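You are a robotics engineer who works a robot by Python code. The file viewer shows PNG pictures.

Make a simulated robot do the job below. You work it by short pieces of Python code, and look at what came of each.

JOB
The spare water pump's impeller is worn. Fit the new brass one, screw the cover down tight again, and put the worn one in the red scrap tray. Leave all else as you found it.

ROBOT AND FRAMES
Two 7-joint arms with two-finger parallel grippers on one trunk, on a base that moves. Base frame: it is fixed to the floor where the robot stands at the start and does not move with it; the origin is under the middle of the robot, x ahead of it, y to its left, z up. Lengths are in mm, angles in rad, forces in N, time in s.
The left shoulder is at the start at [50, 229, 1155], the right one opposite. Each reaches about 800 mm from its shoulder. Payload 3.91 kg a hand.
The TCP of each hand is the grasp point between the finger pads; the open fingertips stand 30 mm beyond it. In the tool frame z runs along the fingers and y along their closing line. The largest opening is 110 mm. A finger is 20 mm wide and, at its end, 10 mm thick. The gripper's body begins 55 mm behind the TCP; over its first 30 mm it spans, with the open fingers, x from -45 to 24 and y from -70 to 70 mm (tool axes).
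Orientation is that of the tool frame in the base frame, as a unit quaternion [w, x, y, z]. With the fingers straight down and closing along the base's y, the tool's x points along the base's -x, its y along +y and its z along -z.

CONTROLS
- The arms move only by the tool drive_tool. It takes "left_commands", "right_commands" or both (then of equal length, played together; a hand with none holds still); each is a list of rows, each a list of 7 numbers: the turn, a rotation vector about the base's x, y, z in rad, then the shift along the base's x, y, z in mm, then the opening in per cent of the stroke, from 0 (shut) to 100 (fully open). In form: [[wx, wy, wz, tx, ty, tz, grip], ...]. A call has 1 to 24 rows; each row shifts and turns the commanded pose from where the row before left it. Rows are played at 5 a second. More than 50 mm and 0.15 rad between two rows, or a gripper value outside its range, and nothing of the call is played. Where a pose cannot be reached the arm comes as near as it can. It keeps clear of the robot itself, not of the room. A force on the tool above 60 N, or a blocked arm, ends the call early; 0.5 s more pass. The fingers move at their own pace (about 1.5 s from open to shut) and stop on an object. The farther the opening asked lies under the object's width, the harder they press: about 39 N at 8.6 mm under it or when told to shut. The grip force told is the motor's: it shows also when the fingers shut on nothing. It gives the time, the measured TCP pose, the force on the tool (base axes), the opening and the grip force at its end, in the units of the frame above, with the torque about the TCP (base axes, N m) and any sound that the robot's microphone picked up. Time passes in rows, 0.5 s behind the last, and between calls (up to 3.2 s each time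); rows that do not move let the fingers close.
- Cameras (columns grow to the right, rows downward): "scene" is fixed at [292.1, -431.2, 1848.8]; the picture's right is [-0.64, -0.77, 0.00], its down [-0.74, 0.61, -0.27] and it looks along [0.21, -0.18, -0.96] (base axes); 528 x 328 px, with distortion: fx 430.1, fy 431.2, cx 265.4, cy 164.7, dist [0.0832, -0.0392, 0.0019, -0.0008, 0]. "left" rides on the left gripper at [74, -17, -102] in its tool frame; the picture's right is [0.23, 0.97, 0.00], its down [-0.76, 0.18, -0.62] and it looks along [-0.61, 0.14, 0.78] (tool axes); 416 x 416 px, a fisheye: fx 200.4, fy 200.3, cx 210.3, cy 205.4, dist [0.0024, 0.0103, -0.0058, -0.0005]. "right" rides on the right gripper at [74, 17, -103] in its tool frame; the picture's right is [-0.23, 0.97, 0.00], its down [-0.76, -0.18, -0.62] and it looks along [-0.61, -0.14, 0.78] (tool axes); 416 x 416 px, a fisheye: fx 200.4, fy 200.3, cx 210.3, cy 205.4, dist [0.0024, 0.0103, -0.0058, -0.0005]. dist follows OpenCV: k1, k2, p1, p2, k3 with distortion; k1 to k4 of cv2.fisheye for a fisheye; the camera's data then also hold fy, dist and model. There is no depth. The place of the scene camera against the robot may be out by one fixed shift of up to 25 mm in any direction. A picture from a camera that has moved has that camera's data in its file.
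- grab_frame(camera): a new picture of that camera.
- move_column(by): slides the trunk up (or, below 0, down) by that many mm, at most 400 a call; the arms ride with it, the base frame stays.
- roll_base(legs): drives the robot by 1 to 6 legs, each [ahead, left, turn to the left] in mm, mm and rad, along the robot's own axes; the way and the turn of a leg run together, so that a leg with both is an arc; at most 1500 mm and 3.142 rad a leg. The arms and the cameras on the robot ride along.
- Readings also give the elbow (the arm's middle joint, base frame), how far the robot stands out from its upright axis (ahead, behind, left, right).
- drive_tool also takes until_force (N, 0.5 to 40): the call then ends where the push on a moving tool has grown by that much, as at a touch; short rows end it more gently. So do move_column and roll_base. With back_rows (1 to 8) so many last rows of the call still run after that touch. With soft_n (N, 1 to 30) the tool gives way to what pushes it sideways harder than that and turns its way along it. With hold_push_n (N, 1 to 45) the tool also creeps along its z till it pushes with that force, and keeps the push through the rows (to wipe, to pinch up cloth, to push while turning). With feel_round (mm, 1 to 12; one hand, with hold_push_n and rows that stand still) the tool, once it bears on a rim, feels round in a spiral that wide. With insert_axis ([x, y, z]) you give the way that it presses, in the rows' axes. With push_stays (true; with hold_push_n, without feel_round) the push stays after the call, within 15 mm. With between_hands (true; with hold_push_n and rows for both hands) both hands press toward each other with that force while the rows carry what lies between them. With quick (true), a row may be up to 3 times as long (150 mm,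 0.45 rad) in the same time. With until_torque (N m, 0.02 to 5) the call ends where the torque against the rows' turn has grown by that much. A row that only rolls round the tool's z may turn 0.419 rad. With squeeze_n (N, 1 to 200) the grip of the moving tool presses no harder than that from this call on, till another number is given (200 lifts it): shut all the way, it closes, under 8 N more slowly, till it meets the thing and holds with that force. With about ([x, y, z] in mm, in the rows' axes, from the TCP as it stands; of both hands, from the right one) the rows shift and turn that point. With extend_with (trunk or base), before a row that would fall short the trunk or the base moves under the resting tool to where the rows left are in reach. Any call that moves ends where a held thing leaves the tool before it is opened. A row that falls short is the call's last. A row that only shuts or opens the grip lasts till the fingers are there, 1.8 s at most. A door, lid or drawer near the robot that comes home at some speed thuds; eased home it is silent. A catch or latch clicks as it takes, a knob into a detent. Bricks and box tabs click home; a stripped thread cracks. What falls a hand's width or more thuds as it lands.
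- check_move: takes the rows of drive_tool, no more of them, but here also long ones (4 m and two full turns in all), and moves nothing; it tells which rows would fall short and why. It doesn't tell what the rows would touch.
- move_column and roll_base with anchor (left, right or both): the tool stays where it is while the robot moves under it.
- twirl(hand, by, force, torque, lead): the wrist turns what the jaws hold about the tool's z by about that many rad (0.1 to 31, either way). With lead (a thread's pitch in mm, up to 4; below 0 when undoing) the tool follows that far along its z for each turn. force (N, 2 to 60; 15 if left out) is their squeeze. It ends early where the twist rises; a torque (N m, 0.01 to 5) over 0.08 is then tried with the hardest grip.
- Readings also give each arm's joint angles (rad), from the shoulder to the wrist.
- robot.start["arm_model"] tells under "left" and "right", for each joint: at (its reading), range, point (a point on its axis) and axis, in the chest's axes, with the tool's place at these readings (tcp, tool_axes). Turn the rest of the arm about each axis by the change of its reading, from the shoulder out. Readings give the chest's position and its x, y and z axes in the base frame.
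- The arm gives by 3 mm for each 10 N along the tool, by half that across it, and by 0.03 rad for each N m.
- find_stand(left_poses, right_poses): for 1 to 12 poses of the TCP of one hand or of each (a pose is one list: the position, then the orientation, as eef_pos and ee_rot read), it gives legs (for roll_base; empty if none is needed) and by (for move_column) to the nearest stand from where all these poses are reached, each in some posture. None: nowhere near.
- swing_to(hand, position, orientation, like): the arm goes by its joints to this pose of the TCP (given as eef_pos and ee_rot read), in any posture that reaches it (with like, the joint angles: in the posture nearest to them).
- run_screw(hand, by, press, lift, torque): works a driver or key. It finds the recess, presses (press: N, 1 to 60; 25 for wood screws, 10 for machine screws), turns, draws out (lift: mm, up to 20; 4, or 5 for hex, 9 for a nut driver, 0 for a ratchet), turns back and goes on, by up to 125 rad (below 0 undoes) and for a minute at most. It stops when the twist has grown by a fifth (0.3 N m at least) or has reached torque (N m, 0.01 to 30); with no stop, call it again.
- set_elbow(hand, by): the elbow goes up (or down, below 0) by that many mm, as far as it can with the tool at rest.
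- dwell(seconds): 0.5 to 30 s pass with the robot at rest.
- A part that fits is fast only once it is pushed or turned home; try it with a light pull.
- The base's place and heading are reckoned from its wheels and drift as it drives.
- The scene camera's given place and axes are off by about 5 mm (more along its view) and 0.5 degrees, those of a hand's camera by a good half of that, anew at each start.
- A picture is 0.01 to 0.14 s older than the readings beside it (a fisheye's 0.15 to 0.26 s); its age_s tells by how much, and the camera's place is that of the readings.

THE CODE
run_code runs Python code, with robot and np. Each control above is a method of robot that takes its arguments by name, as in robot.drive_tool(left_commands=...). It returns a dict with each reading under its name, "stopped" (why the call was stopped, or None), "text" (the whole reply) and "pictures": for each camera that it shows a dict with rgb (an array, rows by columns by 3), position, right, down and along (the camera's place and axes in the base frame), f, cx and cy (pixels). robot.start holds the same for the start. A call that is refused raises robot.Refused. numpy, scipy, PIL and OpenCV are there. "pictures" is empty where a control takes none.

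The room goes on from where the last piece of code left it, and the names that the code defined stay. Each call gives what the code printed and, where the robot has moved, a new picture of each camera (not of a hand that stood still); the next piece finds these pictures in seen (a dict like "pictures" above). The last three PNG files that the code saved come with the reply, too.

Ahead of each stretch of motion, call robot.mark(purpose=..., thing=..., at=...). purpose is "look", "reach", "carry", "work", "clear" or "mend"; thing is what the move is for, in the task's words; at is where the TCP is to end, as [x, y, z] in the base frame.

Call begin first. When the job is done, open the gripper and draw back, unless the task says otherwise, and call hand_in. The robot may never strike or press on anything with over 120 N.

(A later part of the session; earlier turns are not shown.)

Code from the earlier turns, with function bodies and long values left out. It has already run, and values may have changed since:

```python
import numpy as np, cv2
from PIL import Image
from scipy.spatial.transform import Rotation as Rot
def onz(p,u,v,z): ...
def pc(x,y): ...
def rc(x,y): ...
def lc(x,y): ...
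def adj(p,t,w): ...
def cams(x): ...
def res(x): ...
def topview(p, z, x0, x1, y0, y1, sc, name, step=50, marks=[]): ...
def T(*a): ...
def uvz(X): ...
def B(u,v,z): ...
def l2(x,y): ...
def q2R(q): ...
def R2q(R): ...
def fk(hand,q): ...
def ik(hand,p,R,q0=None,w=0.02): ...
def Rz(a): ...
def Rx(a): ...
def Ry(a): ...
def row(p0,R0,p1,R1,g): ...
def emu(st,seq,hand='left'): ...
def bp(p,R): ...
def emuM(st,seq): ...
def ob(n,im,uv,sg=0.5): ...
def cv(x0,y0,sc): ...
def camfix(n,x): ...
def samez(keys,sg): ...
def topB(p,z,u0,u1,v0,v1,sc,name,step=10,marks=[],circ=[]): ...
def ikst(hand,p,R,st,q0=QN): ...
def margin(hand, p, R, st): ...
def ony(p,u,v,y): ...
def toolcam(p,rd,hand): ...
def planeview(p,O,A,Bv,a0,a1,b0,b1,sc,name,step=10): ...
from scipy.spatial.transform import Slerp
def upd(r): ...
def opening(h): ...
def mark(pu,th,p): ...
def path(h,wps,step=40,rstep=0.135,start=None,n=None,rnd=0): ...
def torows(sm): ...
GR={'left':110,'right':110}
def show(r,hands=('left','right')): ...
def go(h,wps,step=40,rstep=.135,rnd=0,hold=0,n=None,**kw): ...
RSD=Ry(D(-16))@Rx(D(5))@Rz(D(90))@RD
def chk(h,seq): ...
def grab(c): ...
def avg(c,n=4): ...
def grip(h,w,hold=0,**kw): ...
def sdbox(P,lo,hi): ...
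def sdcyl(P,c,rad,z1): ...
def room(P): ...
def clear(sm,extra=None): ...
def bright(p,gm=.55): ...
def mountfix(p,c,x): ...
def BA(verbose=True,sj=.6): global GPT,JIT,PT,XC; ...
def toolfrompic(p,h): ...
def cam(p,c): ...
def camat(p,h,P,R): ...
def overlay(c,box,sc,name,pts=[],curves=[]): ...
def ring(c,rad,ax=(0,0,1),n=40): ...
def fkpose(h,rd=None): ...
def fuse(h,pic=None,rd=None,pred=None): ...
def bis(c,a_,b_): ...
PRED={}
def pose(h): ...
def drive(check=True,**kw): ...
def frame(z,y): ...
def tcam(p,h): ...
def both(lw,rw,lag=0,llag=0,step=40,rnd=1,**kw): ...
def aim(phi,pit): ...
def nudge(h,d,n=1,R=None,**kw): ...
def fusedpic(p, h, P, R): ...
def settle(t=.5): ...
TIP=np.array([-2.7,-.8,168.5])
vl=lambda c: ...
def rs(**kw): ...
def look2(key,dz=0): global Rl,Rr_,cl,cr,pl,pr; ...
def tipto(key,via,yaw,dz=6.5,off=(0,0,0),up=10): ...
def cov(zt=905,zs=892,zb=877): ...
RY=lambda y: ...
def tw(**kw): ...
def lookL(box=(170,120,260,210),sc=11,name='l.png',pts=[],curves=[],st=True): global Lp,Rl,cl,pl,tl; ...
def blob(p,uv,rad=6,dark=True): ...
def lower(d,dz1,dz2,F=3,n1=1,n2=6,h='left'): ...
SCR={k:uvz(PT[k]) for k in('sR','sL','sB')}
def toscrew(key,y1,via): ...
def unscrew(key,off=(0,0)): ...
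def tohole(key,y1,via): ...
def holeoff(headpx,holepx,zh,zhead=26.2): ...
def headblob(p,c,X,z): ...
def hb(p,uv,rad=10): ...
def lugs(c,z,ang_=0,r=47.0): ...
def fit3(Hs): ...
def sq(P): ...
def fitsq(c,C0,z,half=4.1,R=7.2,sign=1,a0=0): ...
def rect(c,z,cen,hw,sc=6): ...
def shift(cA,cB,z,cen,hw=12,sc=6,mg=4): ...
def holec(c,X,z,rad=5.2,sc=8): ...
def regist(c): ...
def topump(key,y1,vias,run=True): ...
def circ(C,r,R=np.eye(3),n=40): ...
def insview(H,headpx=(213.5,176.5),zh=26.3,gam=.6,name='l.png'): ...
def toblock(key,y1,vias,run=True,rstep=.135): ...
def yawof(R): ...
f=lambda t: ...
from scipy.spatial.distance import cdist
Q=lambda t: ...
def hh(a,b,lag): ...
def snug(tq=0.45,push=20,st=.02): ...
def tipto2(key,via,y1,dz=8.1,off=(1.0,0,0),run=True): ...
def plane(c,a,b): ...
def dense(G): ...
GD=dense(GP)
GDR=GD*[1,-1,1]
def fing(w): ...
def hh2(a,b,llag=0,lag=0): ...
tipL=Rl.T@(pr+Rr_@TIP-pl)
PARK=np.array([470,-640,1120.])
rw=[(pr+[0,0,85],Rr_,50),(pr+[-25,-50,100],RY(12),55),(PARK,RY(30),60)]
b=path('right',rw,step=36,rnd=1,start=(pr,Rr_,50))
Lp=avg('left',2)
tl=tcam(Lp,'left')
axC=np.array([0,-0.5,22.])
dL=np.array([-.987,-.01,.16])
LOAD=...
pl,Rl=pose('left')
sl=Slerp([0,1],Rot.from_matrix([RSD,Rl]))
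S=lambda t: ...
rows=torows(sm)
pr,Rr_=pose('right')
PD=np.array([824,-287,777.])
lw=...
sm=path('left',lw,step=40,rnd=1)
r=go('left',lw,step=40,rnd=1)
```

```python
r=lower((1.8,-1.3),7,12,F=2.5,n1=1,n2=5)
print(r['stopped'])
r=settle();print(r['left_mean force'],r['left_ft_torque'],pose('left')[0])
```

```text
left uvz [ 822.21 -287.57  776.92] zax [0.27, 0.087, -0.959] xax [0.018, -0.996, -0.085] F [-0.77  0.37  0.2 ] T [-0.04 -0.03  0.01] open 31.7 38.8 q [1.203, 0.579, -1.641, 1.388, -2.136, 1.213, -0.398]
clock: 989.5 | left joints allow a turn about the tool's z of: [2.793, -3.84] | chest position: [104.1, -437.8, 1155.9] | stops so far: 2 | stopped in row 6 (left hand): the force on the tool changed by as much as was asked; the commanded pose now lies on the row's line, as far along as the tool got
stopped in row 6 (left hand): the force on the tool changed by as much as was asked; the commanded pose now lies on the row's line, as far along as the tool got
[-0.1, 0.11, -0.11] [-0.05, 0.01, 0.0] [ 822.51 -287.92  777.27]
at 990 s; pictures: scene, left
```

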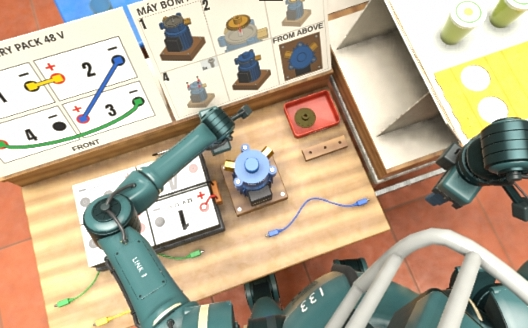

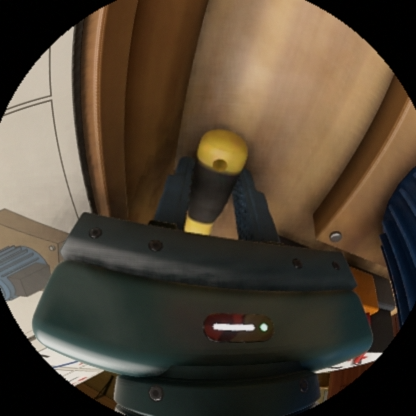

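```python
pl,Rl=pose('left');PE=np.array([620,-225,1030.]);RE=RY(100)
sl=Slerp([0,1],Rot.from_matrix([Rl,RE]));S=lambda t:sl(t).as_matrix()
lw=[(pl+[-3,0,24],Rl,39),(pl+[-10,-2,70],Rl,39),(pl+[-20,-3,130],Rl,42),(np.array([760,-275,995.]),S(.3),55),(PE,RE,70)]
sm=path('left',lw,step=38,rnd=1,start=(pl,Rl,39));print(clear(sm[1:]));t=robot.check_move(left_commands=torows(sm))['text'];print(t)
for s in sm: print(s[0].round(1))
if 'every row' in t:
    mark('clear','screwdriver',PE)
    r=grip('left',39)
    r=drive(left=torows(sm))
    settle()
    for k in ['scene','left','right']:
        p=robot.grab_frame(camera=k)['pictures'][k]
        if k!='right': Image.fromarray(p['rgb']).resize((p['rgb'].shape[1]*2,p['rgb'].shape[0]*2),Image.BICUBIC).save(k+'_now.png')
    p=robot.start['pictures']['scene'];Image.fromarray(p['rgb']).resize((1056,656),Image.BICUBIC).save('scene_start.png')
```

```text
{('hand', 'table'): (np.float64(20.2), 0), ('hand', 'bat'): (np.float64(8.8), 0), ('hand', 'pump'): (np.float64(11.7), 1), ('hand', 'port'): (np.float64(4.1), 0), ('hand', 'rail'): (np.float64(8.7), 0), ('hand', 'poster'): (np.float64(17.5), 1)}
every row is in reach
[ 822.5 -287.9  777.3]
[ 819.6 -288.2  798.8]
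[ 815.2 -289.1  829. ]
[ 809.8 -290.1  863.3]
[ 802.4 -289.6  897.1]
[ 791.1 -286.4  929.3]
[ 776.7 -281.3  960.5]
[ 758.  -274.4  986.4]
[ 731.3 -264.7 1001.4]
[ 699.8 -253.5 1010. ]
[ 667.9 -242.1 1018. ]
[ 640.  -232.1 1025. ]
[ 620. -225. 1030.]
left uvz [ 822.93 -287.99  777.35] zax [0.271, 0.085, -0.959] xax [0.019, -0.996, -0.083] F [-0.01 -1.17  0.5 ] T [-0.01  0.02  0.02] open 38.7 0.2 q [1.204, 0.576, -1.639, 1.382, -2.135, 1.211, -0.401]
clock: 990.5 | left_mean force: [0.12, 0.01, 0.42] | right_mean force: [-0.43, -0.1, 0.16] | left joints allow a turn about the tool's z of: [2.793, -3.84] | chest position: [104.2, -437.8, 1156.0] | stops so far: 2
left uvz [ 620.89 -225.64 1029.97] zax [0.001, 0.001, -1.0] xax [0.173, -0.985, -0.001] F [ 0.92  0.11 -0.2 ] T [-0.03  0.01 -0.02] open 70.3 0.0 q [1.546, 1.072, -1.3, 2.267, -1.421, 1.77, 0.014]
clock: 993.7 | left joints allow a turn about the tool's z of: [2.967, -2.967] | chest position: [104.2, -437.7, 1156.4] | stops so far: 2
at 994 s; pictures: scene, left, scene_now.png, left_now.png, scene_start.png
```

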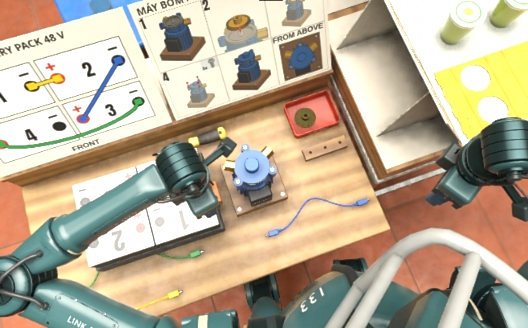

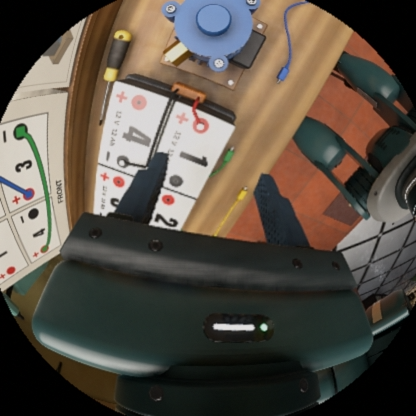

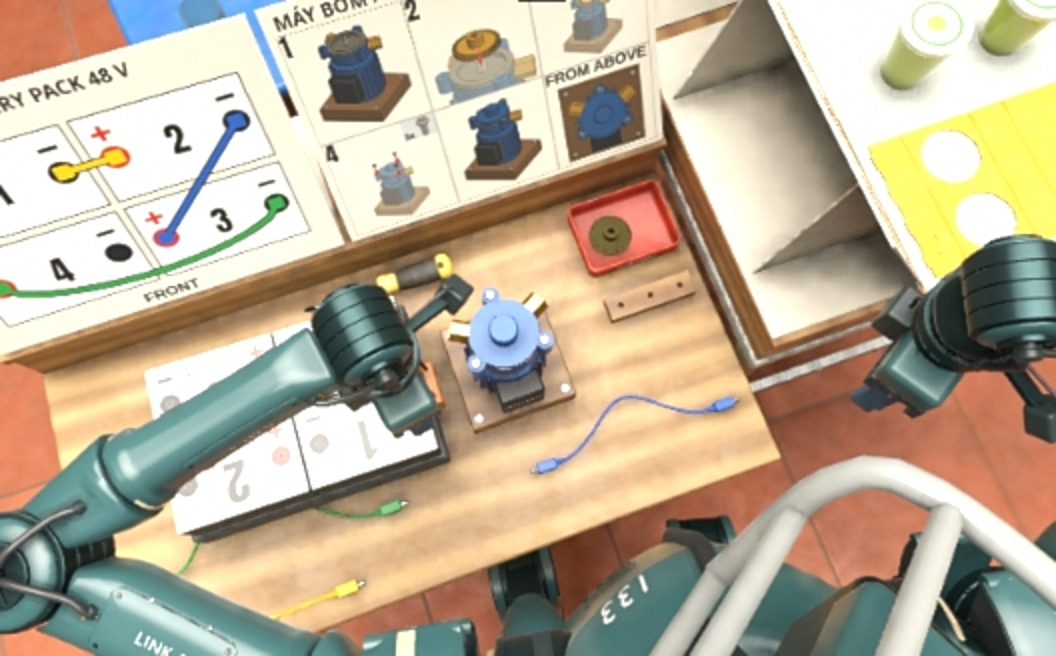

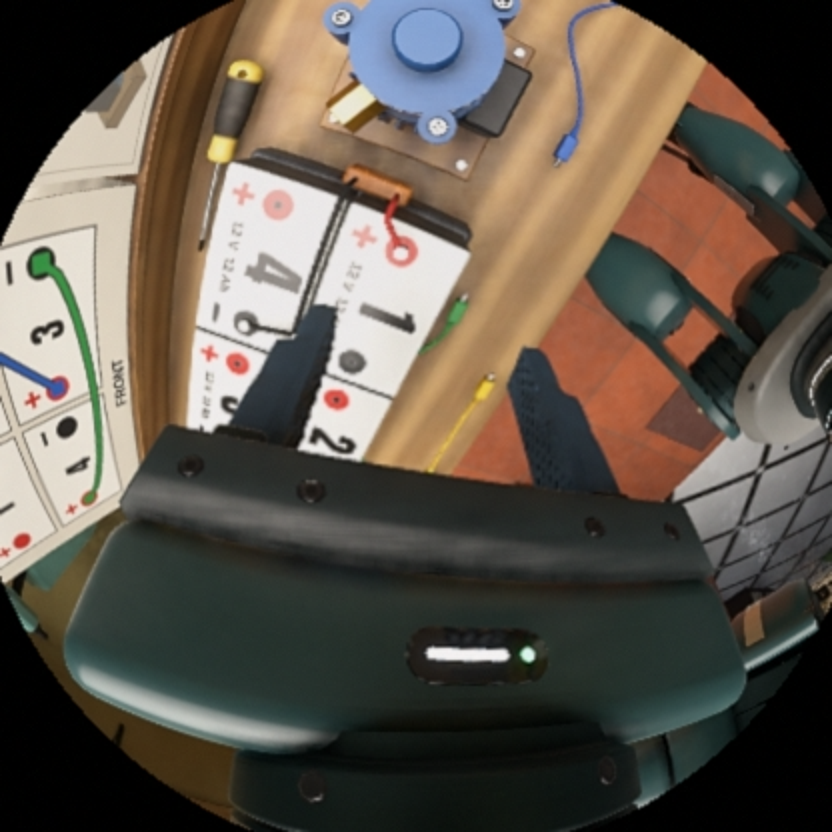

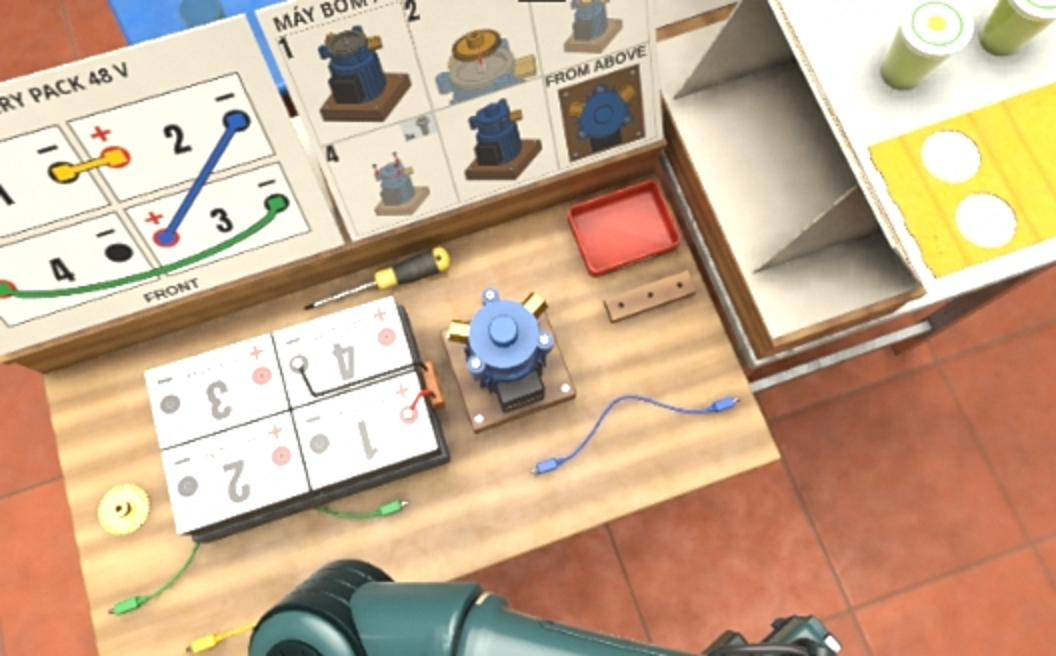

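```python
Lp=avg('left',2);pl,Rl=fuse('left',Lp);cl=camat(Lp,'left',pl,Rl)
e=onz(cl,124,33,757);t=onz(cl,101,123.5,743);print(e,t,np.degrees(np.arctan2(t[0]-e[0],t[1]-e[1])))
overlay(cl,np.array((80,0,280,140)),6,'l.png',[SCR[k] for k in SCR])
```

```text
[ 828.13 -315.89  757.  ] [ 834.99 -121.83  743.  ] 2.0262204637616676
at 994 s; pictures: l.png
```

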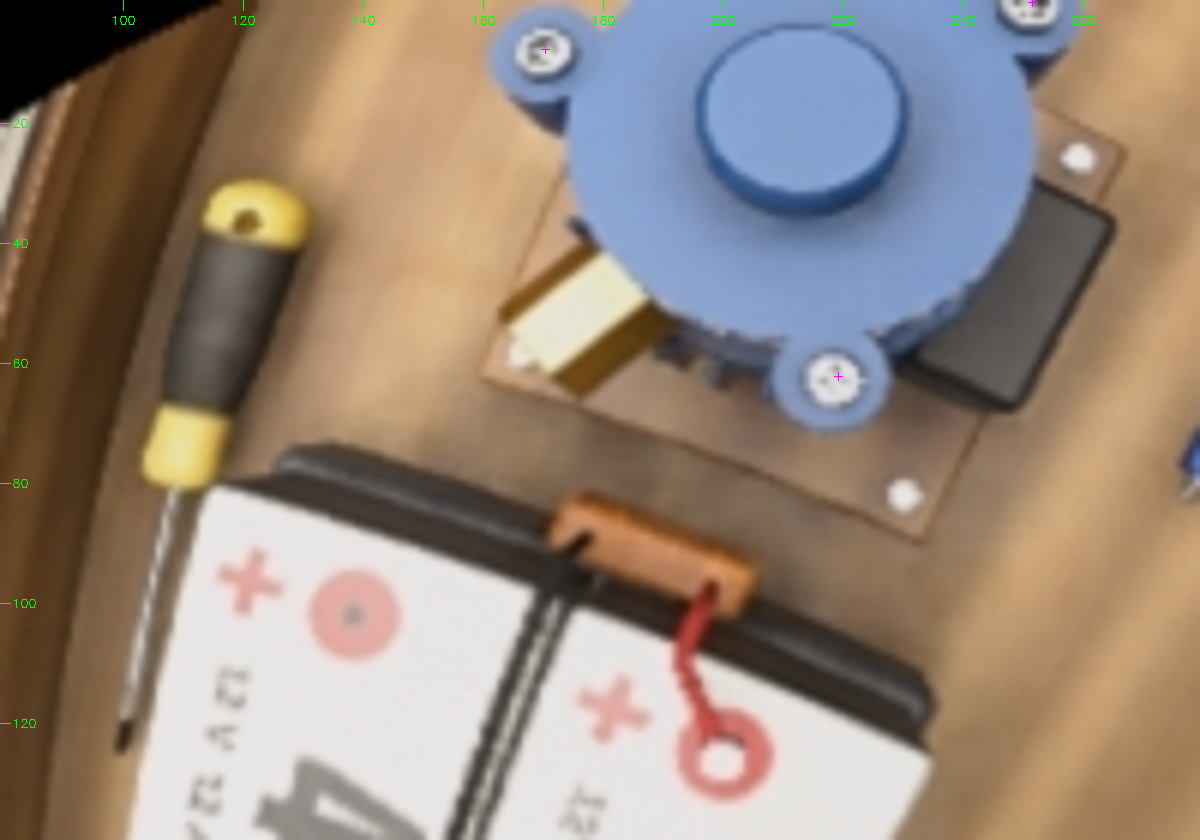

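Request:
hand_in()

```text
Handed in.
```

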